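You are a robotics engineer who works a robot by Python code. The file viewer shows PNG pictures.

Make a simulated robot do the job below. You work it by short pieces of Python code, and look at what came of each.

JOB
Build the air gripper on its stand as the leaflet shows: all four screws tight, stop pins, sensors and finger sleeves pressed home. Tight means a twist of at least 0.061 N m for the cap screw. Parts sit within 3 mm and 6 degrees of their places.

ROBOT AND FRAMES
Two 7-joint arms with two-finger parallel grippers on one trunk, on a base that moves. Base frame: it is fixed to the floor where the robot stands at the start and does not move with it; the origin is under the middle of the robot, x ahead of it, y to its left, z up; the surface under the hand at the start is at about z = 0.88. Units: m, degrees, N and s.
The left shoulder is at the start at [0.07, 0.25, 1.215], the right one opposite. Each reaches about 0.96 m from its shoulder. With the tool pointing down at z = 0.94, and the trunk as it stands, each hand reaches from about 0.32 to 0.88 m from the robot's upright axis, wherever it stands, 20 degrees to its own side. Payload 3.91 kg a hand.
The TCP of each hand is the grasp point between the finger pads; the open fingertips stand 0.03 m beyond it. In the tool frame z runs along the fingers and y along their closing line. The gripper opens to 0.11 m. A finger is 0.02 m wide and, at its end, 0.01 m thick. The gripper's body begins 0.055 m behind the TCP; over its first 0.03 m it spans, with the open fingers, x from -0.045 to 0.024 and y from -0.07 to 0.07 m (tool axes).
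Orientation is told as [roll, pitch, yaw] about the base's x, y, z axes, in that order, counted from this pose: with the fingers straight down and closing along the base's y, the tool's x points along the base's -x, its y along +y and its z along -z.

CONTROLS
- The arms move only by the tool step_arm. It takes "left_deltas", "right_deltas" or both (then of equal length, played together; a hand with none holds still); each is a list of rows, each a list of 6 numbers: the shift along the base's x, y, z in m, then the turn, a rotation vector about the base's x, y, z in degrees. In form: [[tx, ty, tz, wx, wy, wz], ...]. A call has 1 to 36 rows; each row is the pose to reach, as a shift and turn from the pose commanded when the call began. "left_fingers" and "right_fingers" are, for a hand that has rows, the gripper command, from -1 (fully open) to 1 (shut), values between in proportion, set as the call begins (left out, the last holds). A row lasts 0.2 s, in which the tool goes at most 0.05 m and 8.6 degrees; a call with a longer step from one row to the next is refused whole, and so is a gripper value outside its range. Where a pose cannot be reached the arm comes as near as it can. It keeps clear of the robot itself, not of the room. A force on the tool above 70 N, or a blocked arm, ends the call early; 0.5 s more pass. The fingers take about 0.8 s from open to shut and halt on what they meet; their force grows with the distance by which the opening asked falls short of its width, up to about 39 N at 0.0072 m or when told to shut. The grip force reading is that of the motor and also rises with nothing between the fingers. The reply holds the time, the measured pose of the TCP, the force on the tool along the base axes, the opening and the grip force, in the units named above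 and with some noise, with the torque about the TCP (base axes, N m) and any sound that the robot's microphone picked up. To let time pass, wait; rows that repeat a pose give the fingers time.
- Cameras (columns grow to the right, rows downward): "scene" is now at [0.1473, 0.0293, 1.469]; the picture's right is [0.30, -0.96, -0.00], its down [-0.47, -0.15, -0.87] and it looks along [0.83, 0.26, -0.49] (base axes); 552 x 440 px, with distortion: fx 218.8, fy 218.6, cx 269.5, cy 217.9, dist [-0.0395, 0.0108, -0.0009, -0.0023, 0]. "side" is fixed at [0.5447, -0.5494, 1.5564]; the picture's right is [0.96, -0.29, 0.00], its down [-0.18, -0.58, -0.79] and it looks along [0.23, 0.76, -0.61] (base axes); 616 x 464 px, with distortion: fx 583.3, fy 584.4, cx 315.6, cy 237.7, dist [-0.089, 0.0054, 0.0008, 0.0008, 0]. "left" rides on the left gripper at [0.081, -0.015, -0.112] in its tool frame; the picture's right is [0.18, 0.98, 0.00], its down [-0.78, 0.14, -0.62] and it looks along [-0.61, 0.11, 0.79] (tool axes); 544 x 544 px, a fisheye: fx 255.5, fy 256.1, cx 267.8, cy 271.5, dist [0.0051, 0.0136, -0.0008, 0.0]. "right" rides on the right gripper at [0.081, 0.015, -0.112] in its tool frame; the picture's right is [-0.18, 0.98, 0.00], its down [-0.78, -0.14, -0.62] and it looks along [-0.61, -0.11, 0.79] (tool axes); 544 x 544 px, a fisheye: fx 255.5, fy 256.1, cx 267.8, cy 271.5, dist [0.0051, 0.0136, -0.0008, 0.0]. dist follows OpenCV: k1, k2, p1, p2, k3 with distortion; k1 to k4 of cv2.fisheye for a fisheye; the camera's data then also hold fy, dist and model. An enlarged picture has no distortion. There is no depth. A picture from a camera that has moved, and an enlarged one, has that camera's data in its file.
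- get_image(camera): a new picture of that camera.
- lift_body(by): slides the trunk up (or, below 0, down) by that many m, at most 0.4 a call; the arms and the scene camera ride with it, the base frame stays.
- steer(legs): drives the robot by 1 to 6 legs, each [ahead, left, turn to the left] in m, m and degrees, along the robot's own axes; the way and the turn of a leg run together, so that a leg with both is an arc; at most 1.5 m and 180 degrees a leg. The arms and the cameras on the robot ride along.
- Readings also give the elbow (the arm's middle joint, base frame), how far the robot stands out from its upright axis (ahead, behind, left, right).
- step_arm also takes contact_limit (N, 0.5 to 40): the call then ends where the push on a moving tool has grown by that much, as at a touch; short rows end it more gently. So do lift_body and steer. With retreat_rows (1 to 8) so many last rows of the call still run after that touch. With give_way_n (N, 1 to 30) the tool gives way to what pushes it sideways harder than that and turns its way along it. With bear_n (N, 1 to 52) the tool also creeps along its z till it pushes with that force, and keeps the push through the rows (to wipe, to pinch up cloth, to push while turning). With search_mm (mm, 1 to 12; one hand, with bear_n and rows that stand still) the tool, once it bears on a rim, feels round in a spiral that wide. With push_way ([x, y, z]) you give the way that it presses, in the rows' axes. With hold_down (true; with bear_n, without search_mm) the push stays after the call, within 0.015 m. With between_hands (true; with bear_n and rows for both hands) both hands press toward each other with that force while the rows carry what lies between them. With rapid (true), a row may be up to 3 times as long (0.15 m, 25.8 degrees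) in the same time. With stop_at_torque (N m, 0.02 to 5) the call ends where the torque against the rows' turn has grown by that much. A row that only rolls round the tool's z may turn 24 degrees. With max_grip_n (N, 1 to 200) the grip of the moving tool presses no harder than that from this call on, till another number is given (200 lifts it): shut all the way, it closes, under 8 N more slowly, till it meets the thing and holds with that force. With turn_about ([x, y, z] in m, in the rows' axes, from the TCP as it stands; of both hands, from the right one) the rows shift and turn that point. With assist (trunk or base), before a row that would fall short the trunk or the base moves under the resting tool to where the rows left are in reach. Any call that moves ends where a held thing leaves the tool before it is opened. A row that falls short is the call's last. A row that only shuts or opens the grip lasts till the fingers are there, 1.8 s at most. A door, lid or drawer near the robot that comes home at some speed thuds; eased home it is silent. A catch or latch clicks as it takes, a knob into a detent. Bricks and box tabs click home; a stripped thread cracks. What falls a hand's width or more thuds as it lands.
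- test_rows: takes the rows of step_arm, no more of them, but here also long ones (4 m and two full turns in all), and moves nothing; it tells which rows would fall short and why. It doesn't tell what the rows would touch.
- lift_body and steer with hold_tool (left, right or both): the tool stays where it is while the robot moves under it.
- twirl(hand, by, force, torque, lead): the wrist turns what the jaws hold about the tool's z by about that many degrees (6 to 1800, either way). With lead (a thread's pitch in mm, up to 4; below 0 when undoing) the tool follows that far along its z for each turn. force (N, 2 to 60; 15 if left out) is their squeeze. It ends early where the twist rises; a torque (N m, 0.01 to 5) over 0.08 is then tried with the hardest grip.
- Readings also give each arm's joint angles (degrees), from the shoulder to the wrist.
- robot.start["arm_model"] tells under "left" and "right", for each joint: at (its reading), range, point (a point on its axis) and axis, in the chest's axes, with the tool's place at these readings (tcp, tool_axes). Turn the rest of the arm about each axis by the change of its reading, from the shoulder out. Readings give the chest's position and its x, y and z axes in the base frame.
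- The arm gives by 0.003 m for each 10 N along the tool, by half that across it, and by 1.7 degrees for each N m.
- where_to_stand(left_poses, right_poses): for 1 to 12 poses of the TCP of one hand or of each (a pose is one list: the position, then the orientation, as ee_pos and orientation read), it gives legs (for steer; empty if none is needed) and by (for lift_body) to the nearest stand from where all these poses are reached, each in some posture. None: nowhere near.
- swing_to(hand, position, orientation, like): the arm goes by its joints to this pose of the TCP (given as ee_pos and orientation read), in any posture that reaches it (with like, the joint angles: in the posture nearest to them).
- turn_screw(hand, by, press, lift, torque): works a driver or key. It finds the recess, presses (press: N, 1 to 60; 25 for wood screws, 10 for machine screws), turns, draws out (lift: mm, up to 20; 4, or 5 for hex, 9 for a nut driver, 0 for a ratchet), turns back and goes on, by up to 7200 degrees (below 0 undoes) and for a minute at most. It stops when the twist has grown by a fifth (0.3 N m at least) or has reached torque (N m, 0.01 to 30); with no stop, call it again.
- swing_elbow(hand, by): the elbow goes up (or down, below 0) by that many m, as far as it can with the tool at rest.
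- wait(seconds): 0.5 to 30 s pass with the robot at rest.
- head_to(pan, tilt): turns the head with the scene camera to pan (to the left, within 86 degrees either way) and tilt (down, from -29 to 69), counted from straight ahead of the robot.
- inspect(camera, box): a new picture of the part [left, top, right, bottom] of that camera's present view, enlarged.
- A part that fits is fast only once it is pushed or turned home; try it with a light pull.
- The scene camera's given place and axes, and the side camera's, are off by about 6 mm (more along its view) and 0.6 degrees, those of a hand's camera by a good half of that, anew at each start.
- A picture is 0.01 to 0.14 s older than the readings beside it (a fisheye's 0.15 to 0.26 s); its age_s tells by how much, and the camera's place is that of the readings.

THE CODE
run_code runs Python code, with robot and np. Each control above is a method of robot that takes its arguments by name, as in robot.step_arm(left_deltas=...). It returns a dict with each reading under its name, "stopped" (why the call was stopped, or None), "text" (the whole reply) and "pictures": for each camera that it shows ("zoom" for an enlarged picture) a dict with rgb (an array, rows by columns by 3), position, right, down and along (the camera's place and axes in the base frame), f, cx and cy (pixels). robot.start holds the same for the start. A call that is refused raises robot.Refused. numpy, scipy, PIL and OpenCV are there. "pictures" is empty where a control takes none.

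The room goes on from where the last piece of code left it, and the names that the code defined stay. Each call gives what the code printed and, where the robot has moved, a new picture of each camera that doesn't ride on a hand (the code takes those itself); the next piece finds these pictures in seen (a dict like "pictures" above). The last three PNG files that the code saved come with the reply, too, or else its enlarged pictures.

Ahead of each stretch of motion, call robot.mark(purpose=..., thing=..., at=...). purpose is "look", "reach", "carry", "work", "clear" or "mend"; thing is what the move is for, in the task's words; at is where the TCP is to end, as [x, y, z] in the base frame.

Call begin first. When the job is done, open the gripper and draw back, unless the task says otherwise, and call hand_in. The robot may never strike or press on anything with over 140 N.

Request:
begin()

```text
The code runs in /workdir/runs/start0.
time: 0.0
left_ee_pos: [0.6189, 0.3501, 1.1691]
left_orientation: [0.1, 0.1, 0.0]
left_ft_force: [-0.1, -0.1, 0.1]
left_torque: [-0.01, 0.02, 0.03]
left_width: 0.1102
left_grip_force: 0.0
left_joint angles: [88.4, 50.7, -65.4, 90.3, -91.1, 113.2, -140.8]
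left_elbow: [0.3406, 0.5462, 1.2148]
right_ee_pos: [0.4835, -0.1292, 1.2354]
right_orientation: [0.0, 0.1, 0.0]
right_ft_force: [0.0, 0.2, -0.1]
right_torque: [0.0, -0.01, 0.03]
right_width: 0.11
right_grip_force: 0.1
right_joint angles: [112.6, 37.1, -83.8, 109.8, -66.1, 101.9, -103.8]
right_elbow: [0.3726, -0.4747, 1.3436]
trunk travel left (down, up): [-0.65, 0.29]
robot x, y, heading: [-0.0008, -0.0014, 0.3]
stands out: [0.676, 0.29, 0.632, 0.546]
chest position: [0.0063, 0.0017, 1.2146]
chest axes: [[1.0, 0.0, -0.004], [0.0, 1.0, -0.0006], [0.004, 0.0006, 1.0]]
head pan, tilt: [17.2, 29.3]
at 0 s; pictures: scene, side
```

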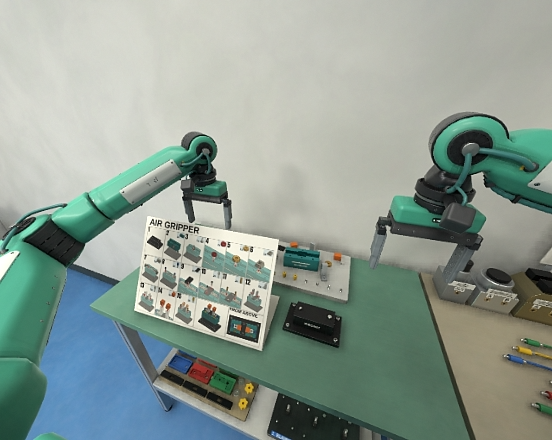

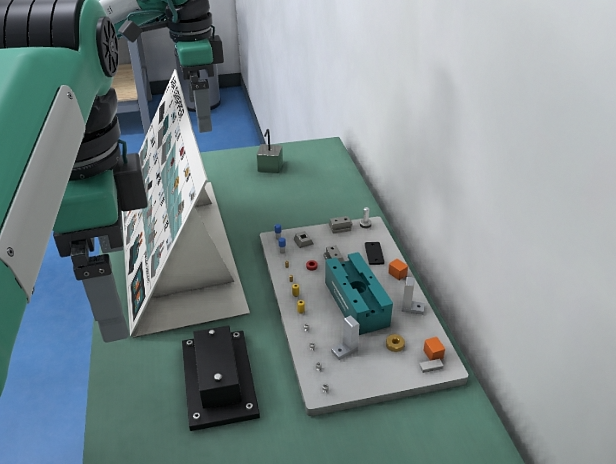

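```python
from PIL import Image
import cv2
def save(p,name,scale=1):
    im=Image.fromarray(np.asarray(p['rgb']).astype('uint8'))
    if scale!=1: im=im.resize((int(im.width*scale),int(im.height*scale)),Image.LANCZOS)
    im.save(name)
r=robot.inspect(camera='scene',box=[130,208,285,358])
print(r['text']); z=r['pictures']['zoom']; print(z['rgb'].shape, {k:v for k,v in z.items() if k!='rgb'})
save(z,'a.png',2)
print(robot.start.keys()); print(robot.start['arm_model'])
```

```text
2.88 times; it has an f, cx and cy of its own
(443, 552, 3) {'position': array([0.1473, 0.0293, 1.469 ]), 'right': array([ 2.961e-01, -9.551e-01, -6.000e-04]), 'down': array([-0.4711, -0.1455, -0.87  ]), 'along': array([ 0.8309,  0.2579, -0.493 ]), 'f': 630.1, 'cx': 458.0, 'cy': 28.5, 'age_s': 0.052}
dict_keys(['stopped', 'text', 'time', 'left_ee_pos', 'left_orientation', 'left_ft_force', 'left_torque', 'left_width', 'left_grip_force', 'left_joint angles', 'left_elbow', 'right_ee_pos', 'right_orientation', 'right_ft_force', 'right_torque', 'right_width', 'right_grip_force', 'right_joint angles', 'right_elbow', 'trunk travel left (down, up)', 'robot x, y, heading', 'stands out', 'chest position', 'chest axes', 'head pan, tilt', 'pictures', 'arm_model'])
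{'left': {'at': [88.36, 50.69, -65.37, 90.32, -91.11, 113.23, -140.84], 'range': [[-66.0, 170.0], [-23.0, 147.0], [-147.0, 147.0], [2.0, 144.0], [-164.0, 164.0], [-115.0, 115.0], [-172.0, 172.0]], 'point': [[0.0651, 0.1737, 0.0007], [0.0651, 0.2493, 0.0007], [0.1411, 0.3421, -0.0011], [0.3327, 0.5472, 0.0027], [0.4295, 0.4939, 0.0497], [0.6081, 0.3479, 0.1501], [0.6085, 0.3479, 0.0951]], 'axis': [[0.0, -1.0, -0.0006], [0.0246, -0.0006, 0.9997], [-0.6333, -0.7737, 0.0151], [0.3, -0.2635, -0.9168], [-0.7098, 0.5804, -0.3991], [0.6313, 0.7755, 0.0049], [-0.007, -0.0006, 1.0]], 'slides': [False, False, False, False, False, False, False], 'tcp': [0.6095, 0.348, -0.0399], 'tool_axes': [[-1.0, -0.0003, -0.007], [-0.0003, 1.0, 0.0006], [0.007, 0.0006, -1.0]]}, 'right': {'at': [112.57, 37.12, -83.8, 109.78, -66.05, 101.91, -103.82], 'range': [[-66.0, 170.0], [-23.0, 147.0], [-147.0, 147.0], [2.0, 144.0], [-164.0, 164.0], [-115.0, 115.0], [-172.0, 172.0]], 'point': [[0.0651, -0.1751, 0.0005], [0.0652, -0.2507, 0.0004], [0.1534, -0.3232, 0.0375], [0.3694, -0.4764, 0.1305], [0.4142, -0.3699, 0.1633], [0.4727, -0.1309, 0.2158], [0.473, -0.1308, 0.1608]], 'axis': [[0.0, -1.0, -0.0006], [0.3875, 0.0006, -0.9219], [0.735, -0.6037, 0.3086], [-0.4454, -0.0867, 0.8911], [0.2324, 0.95, 0.2086], [-0.971, 0.239, -0.0066], [0.0069, 0.0005, -1.0]], 'slides': [False, False, False, False, False, False, False], 'tcp': [0.474, -0.1308, 0.0258], 'tool_axes': [[-1.0, 0.0001, -0.0069], [0.0001, 1.0, 0.0005], [0.0069, 0.0005, -1.0]]}}
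at 0 s; pictures: a.png
```

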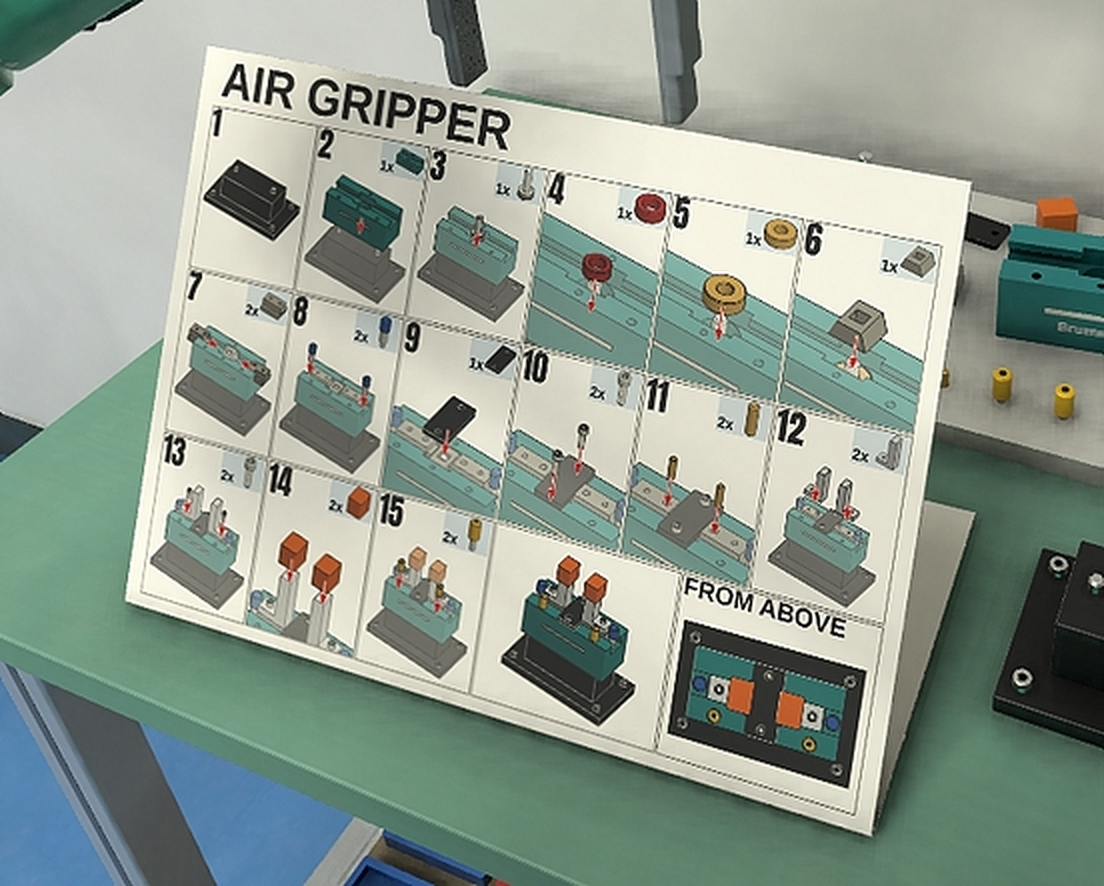

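```python
def zoom(cam,box,name,scale=2):
    r=robot.inspect(camera=cam,box=box); z=r['pictures']['zoom']; save(z,name,scale); return z
zoom('scene',[140,220,215,280],'a.png',2.5)
zoom('scene',[200,228,280,292],'b.png',2.5)
zoom('scene',[135,252,210,312],'c.png',2.5)
```

```text
at 0 s; pictures: a.png, b.png, c.png
```

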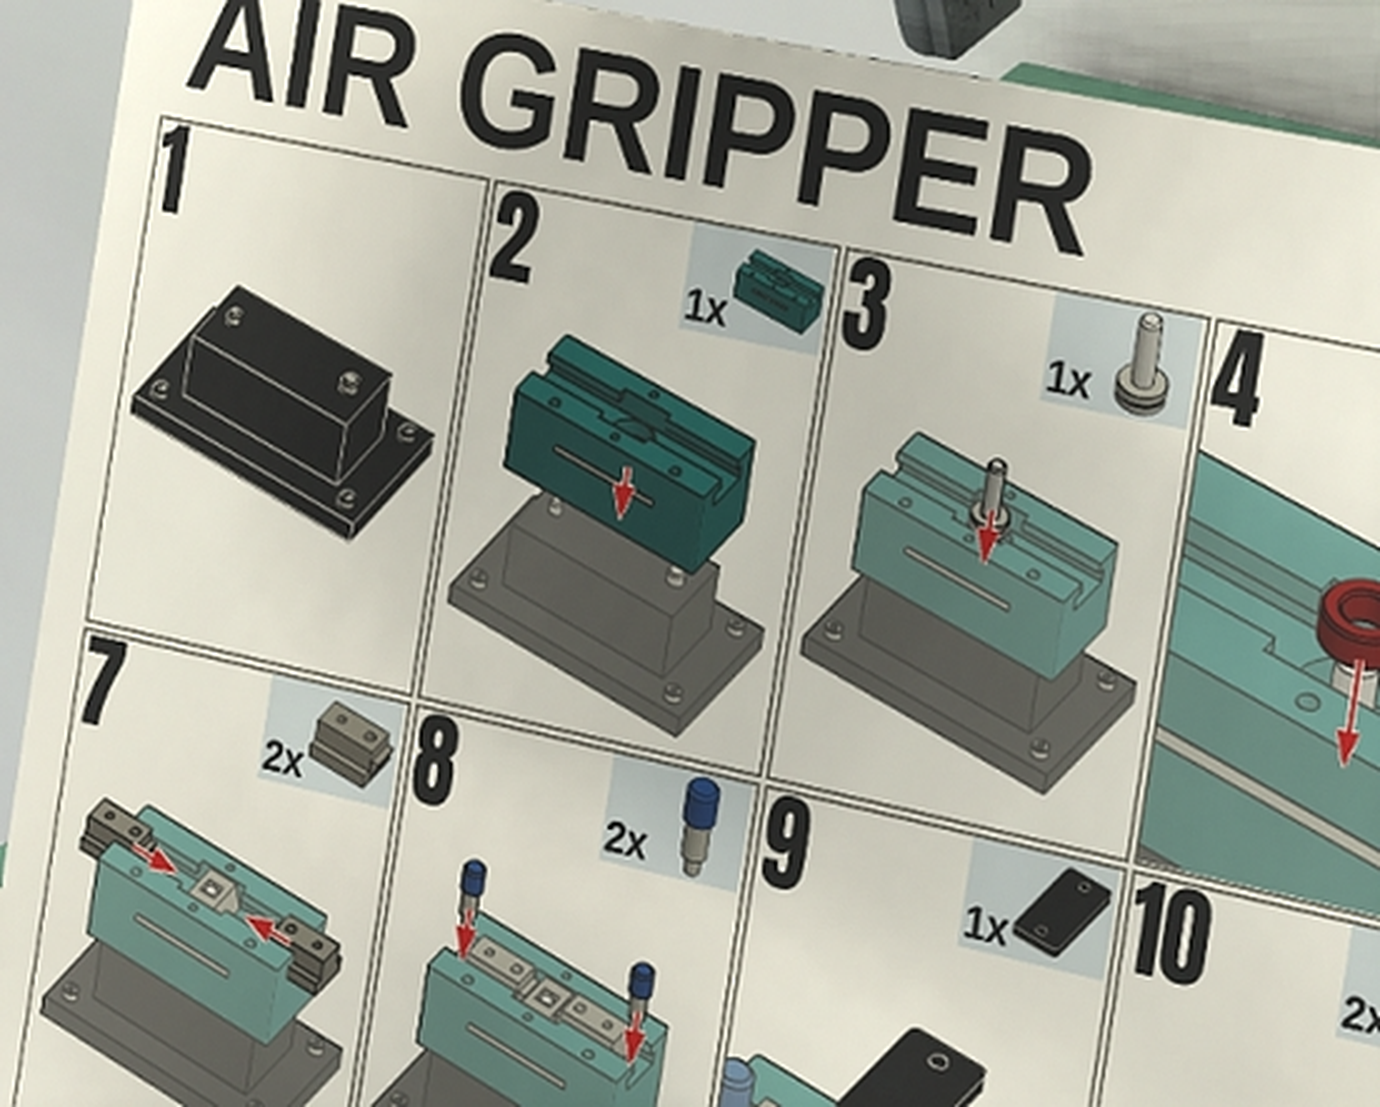

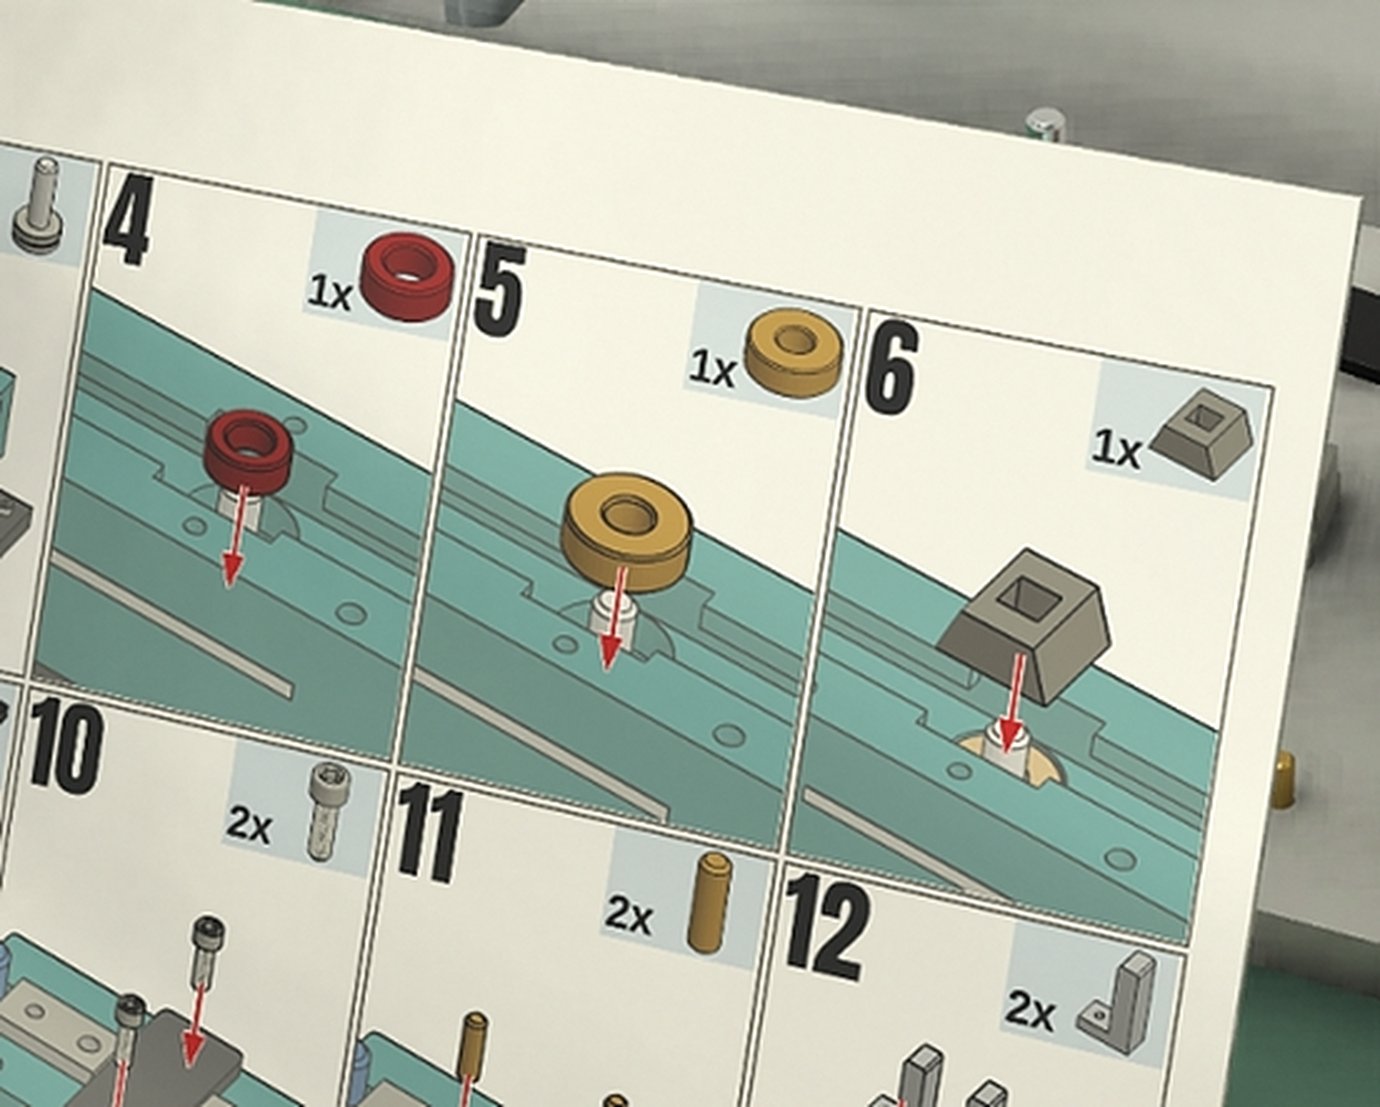

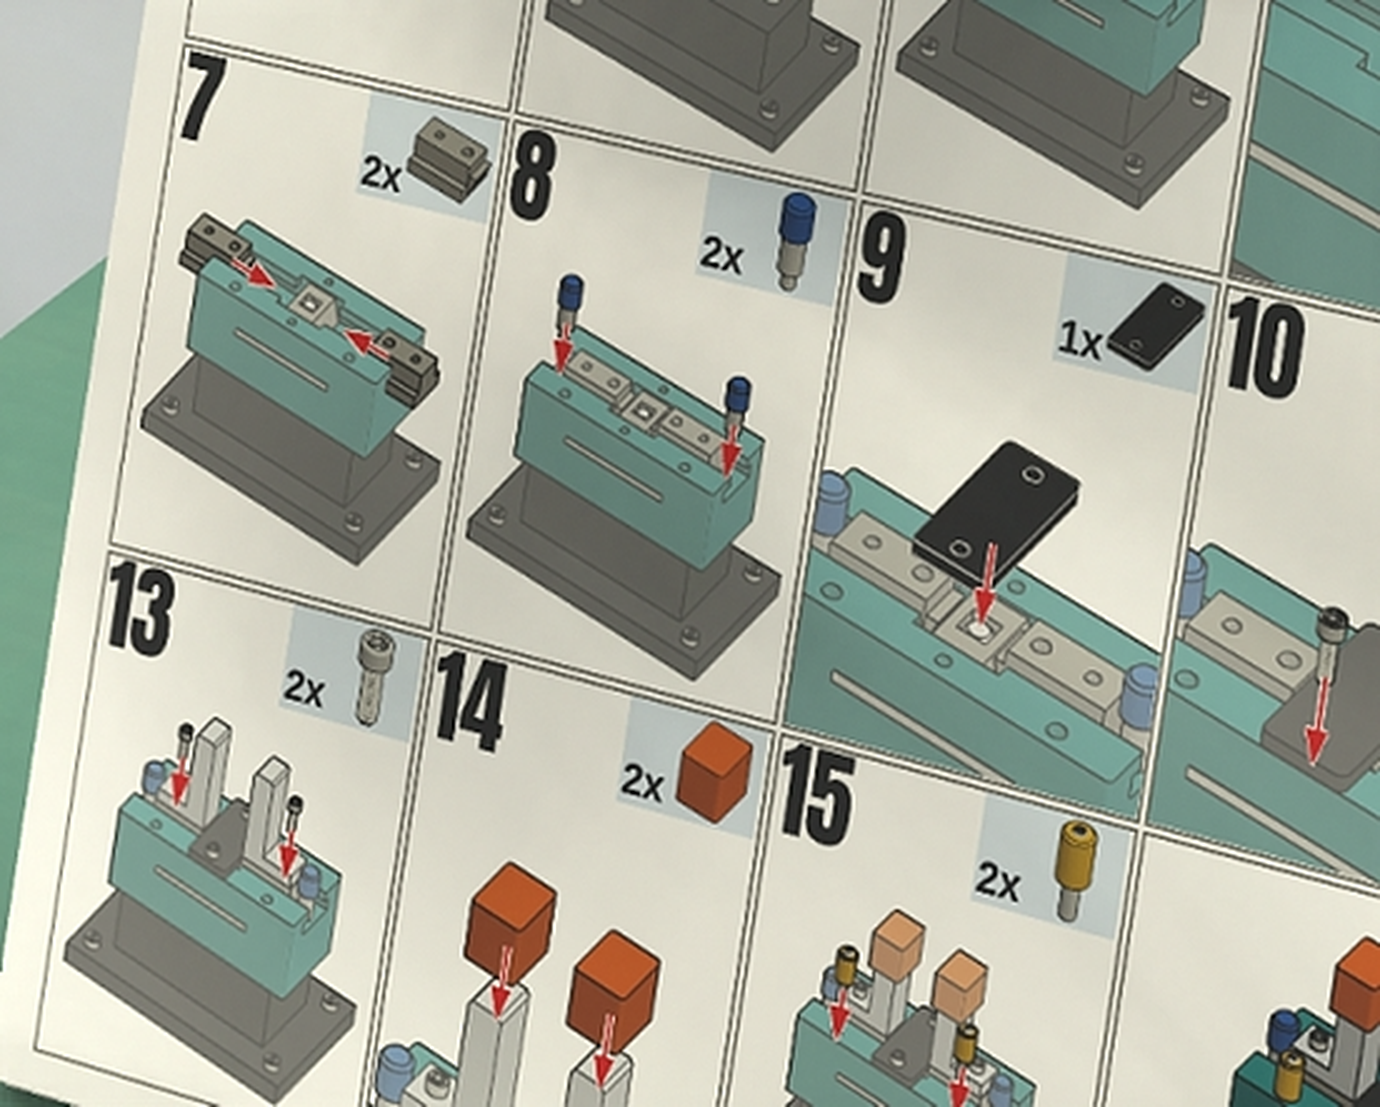

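```python
zoom('scene',[132,278,207,338],'a.png',2.5)
zoom('scene',[192,290,270,352],'b.png',2.5)
zoom('scene',[192,260,272,324],'c.png',2.5)
```

```text
at 0 s; pictures: a.png, b.png, c.png
```

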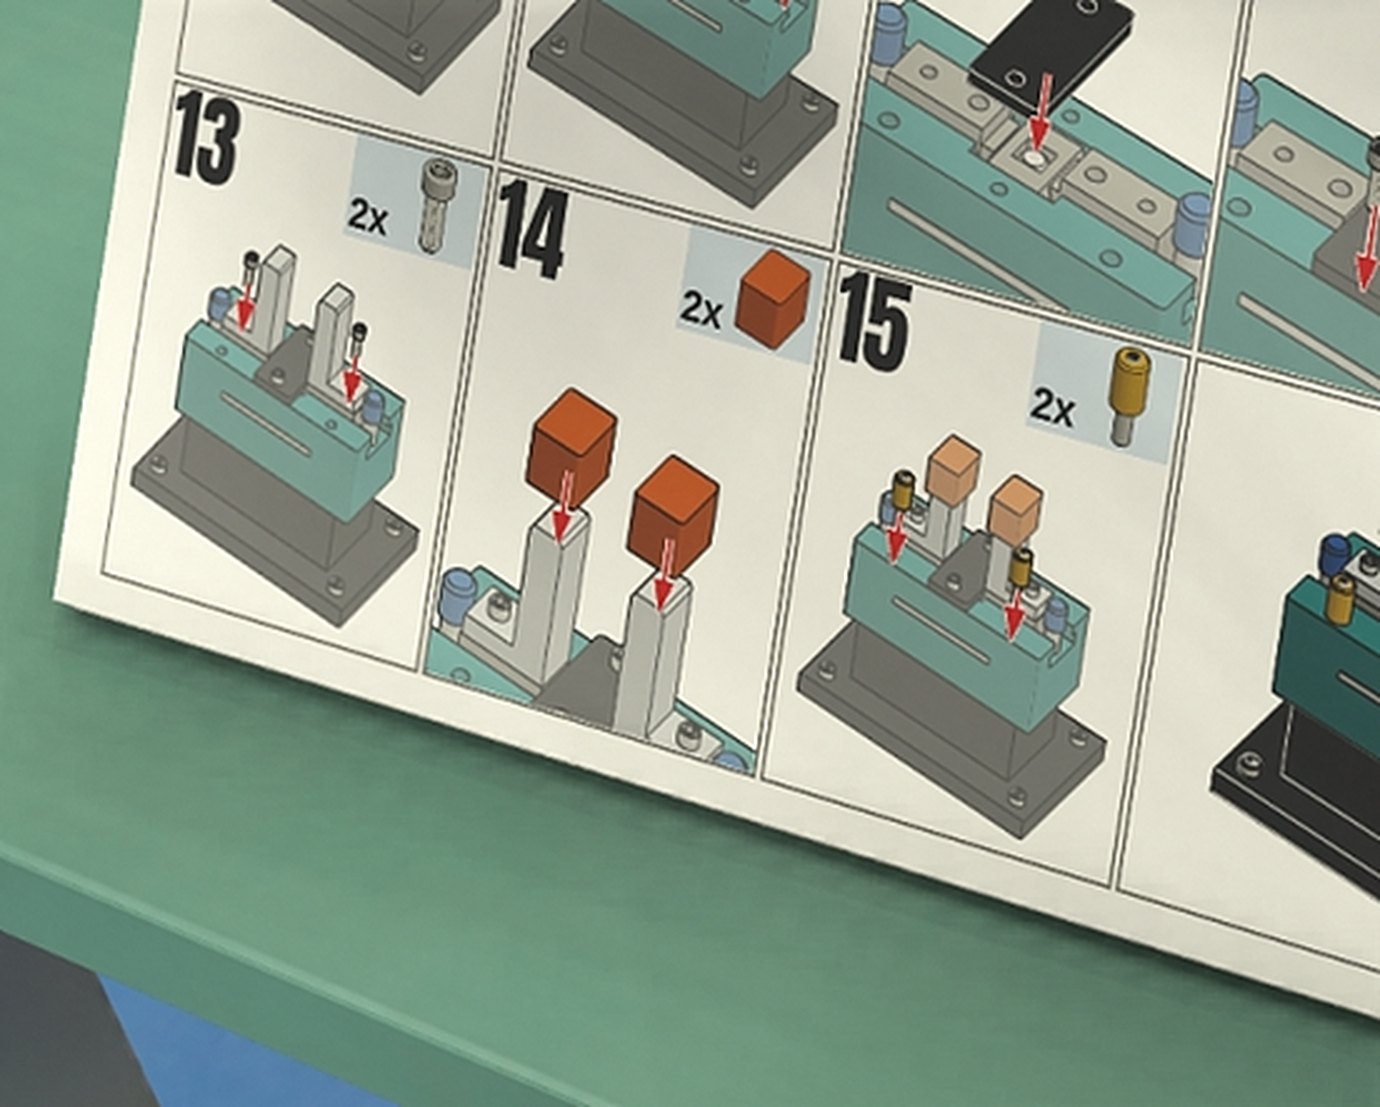

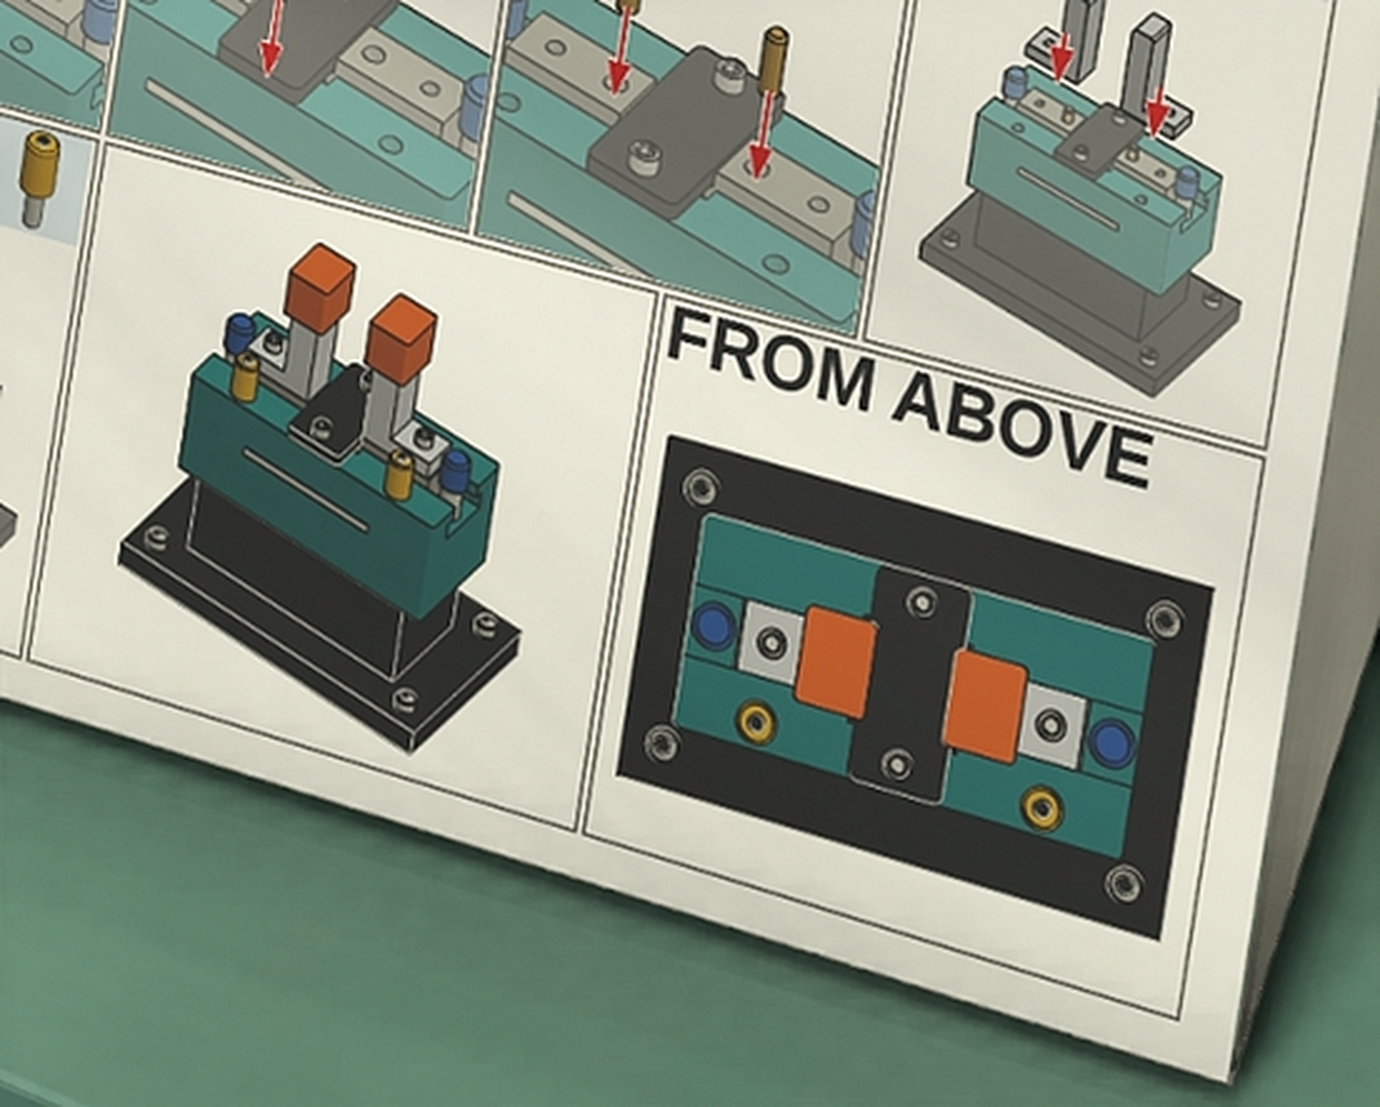

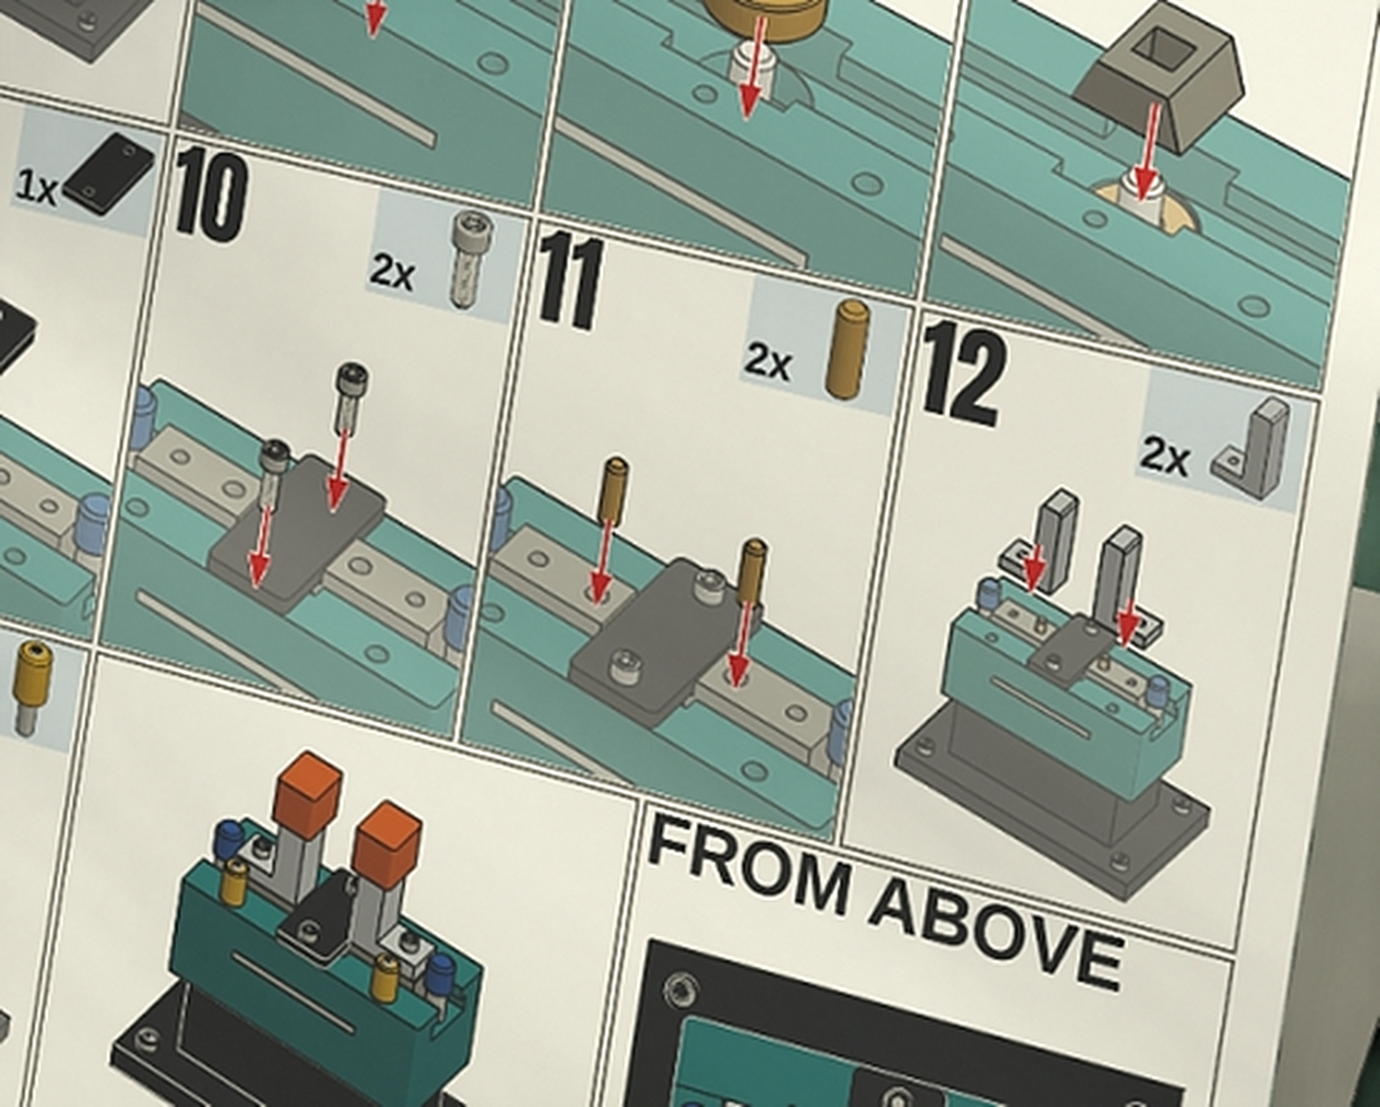

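```python
zoom('side',[255,195,415,315],'a.png',2)
zoom('side',[290,290,470,425],'b.png',2)
zoom('side',[160,315,300,440],'c.png',2)
```

```text
at 0 s; pictures: a.png, b.png, c.png
```

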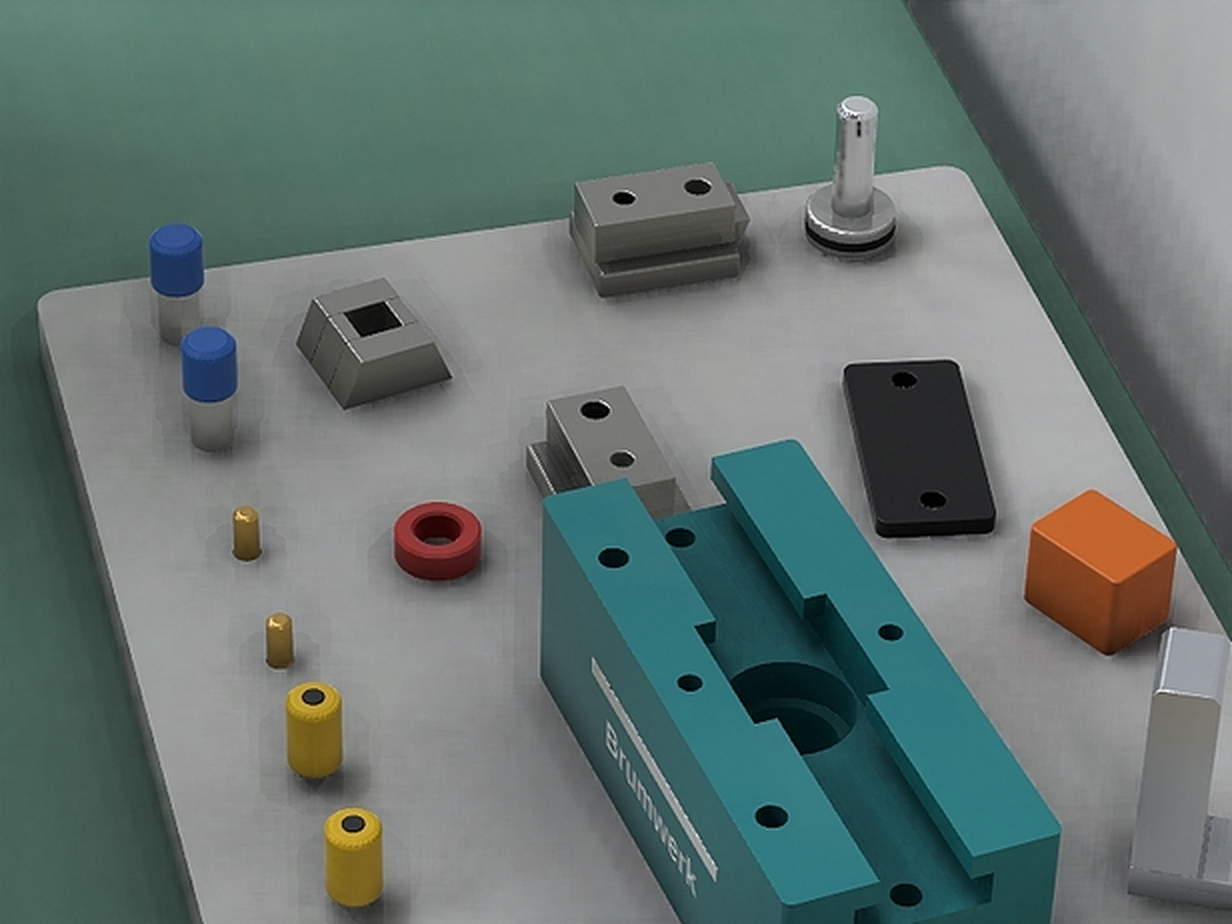

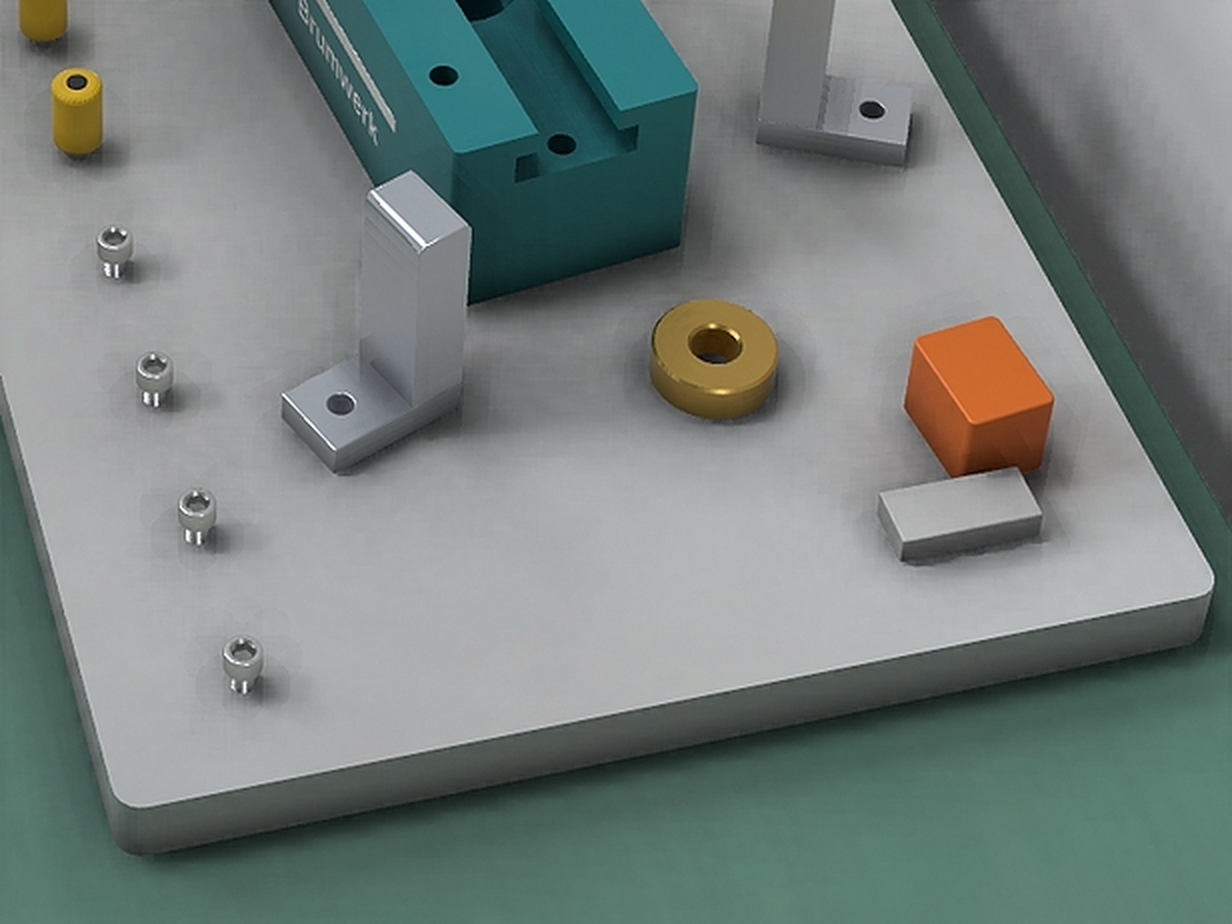

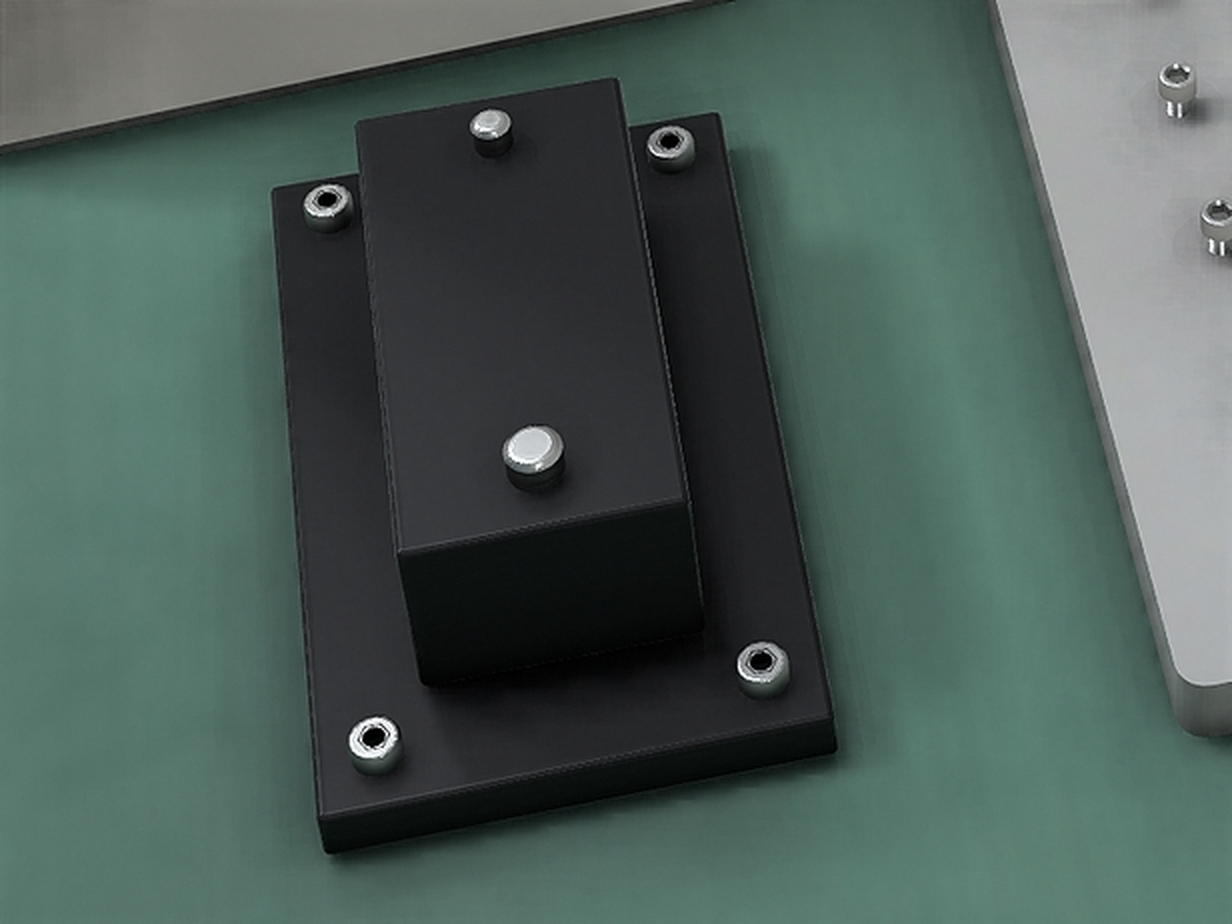

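```python
zoom('side',[225,115,325,190],'a.png',1.5)
L=robot.get_image(camera='left'); R=robot.get_image(camera='right')
print(L['text']); 
pl=L['pictures']['left']; pr=R['pictures']['right']
print({k:v for k,v in pl.items() if k!='rgb'}); print({k:v for k,v in pr.items() if k!='rgb'})
save(pl,'b.png',2); save(pr,'c.png',2)
for c in robot.start['pictures']: print(c,{k:v for k,v in robot.start['pictures'][c].items() if k!='rgb'})
```

```text
taken
{'position': array([0.5383, 0.334 , 1.2815]), 'right': array([-0.1783,  0.9839, -0.001 ]), 'down': array([0.7752, 0.1412, 0.6157]), 'along': array([ 0.606 ,  0.1089, -0.7881]), 'f': 255.5, 'cx': 267.8, 'cy': 271.5, 'fy': 256.1, 'dist': array([ 0.0051,  0.0136, -0.0008,  0.    ]), 'model': 'fisheye', 'age_s': 0.188}
{'position': array([ 0.4017, -0.1152,  1.3478]), 'right': array([ 0.1782,  0.984 , -0.002 ]), 'down': array([ 0.7767, -0.1393,  0.6143]), 'along': array([ 0.6041, -0.1111, -0.7891]), 'f': 255.5, 'cx': 267.8, 'cy': 271.5, 'fy': 256.1, 'dist': array([ 0.0051,  0.0136, -0.0008,  0.    ]), 'model': 'fisheye', 'age_s': 0.211}
scene {'position': array([0.1473, 0.0293, 1.469 ]), 'right': array([ 2.961e-01, -9.551e-01, -6.000e-04]), 'down': array([-0.4711, -0.1455, -0.87  ]), 'along': array([ 0.8309,  0.2579, -0.493 ]), 'f': 218.8, 'cx': 269.5, 'cy': 217.9, 'fy': 218.6, 'dist': array([-0.0395,  0.0108, -0.0009, -0.0023,  0.    ]), 'model': 'radial', 'age_s': 0.052}
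right {'position': array([ 0.4017, -0.1152,  1.3478]), 'right': array([ 0.1782,  0.984 , -0.002 ]), 'down': array([ 0.7767, -0.1393,  0.6143]), 'along': array([ 0.6041, -0.1111, -0.7891]), 'f': 255.5, 'cx': 267.8, 'cy': 271.5, 'fy': 256.1, 'dist': array([ 0.0051,  0.0136, -0.0008,  0.    ]), 'model': 'fisheye', 'age_s': 0.211}
left {'position': array([0.5383, 0.334 , 1.2815]), 'right': array([-0.1783,  0.9839, -0.001 ]), 'down': array([0.7752, 0.1412, 0.6157]), 'along': array([ 0.606 ,  0.1089, -0.7881]), 'f': 255.5, 'cx': 267.8, 'cy': 271.5, 'fy': 256.1, 'dist': array([ 0.0051,  0.0136, -0.0008,  0.    ]), 'model': 'fisheye', 'age_s': 0.188}
side {'position': array([ 0.5447, -0.5494,  1.5564]), 'right': array([ 0.9573, -0.2891,  0.    ]), 'down': array([-0.176 , -0.5828, -0.7933]), 'along': array([ 0.2293,  0.7594, -0.6088]), 'f': 583.3, 'cx': 315.6, 'cy': 237.7, 'fy': 584.4, 'dist': array([-0.089 ,  0.0054,  0.0008,  0.0008,  0.    ]), 'model': 'radial', 'age_s': 0.08}
at 0 s; pictures: a.png, b.png, c.png
```

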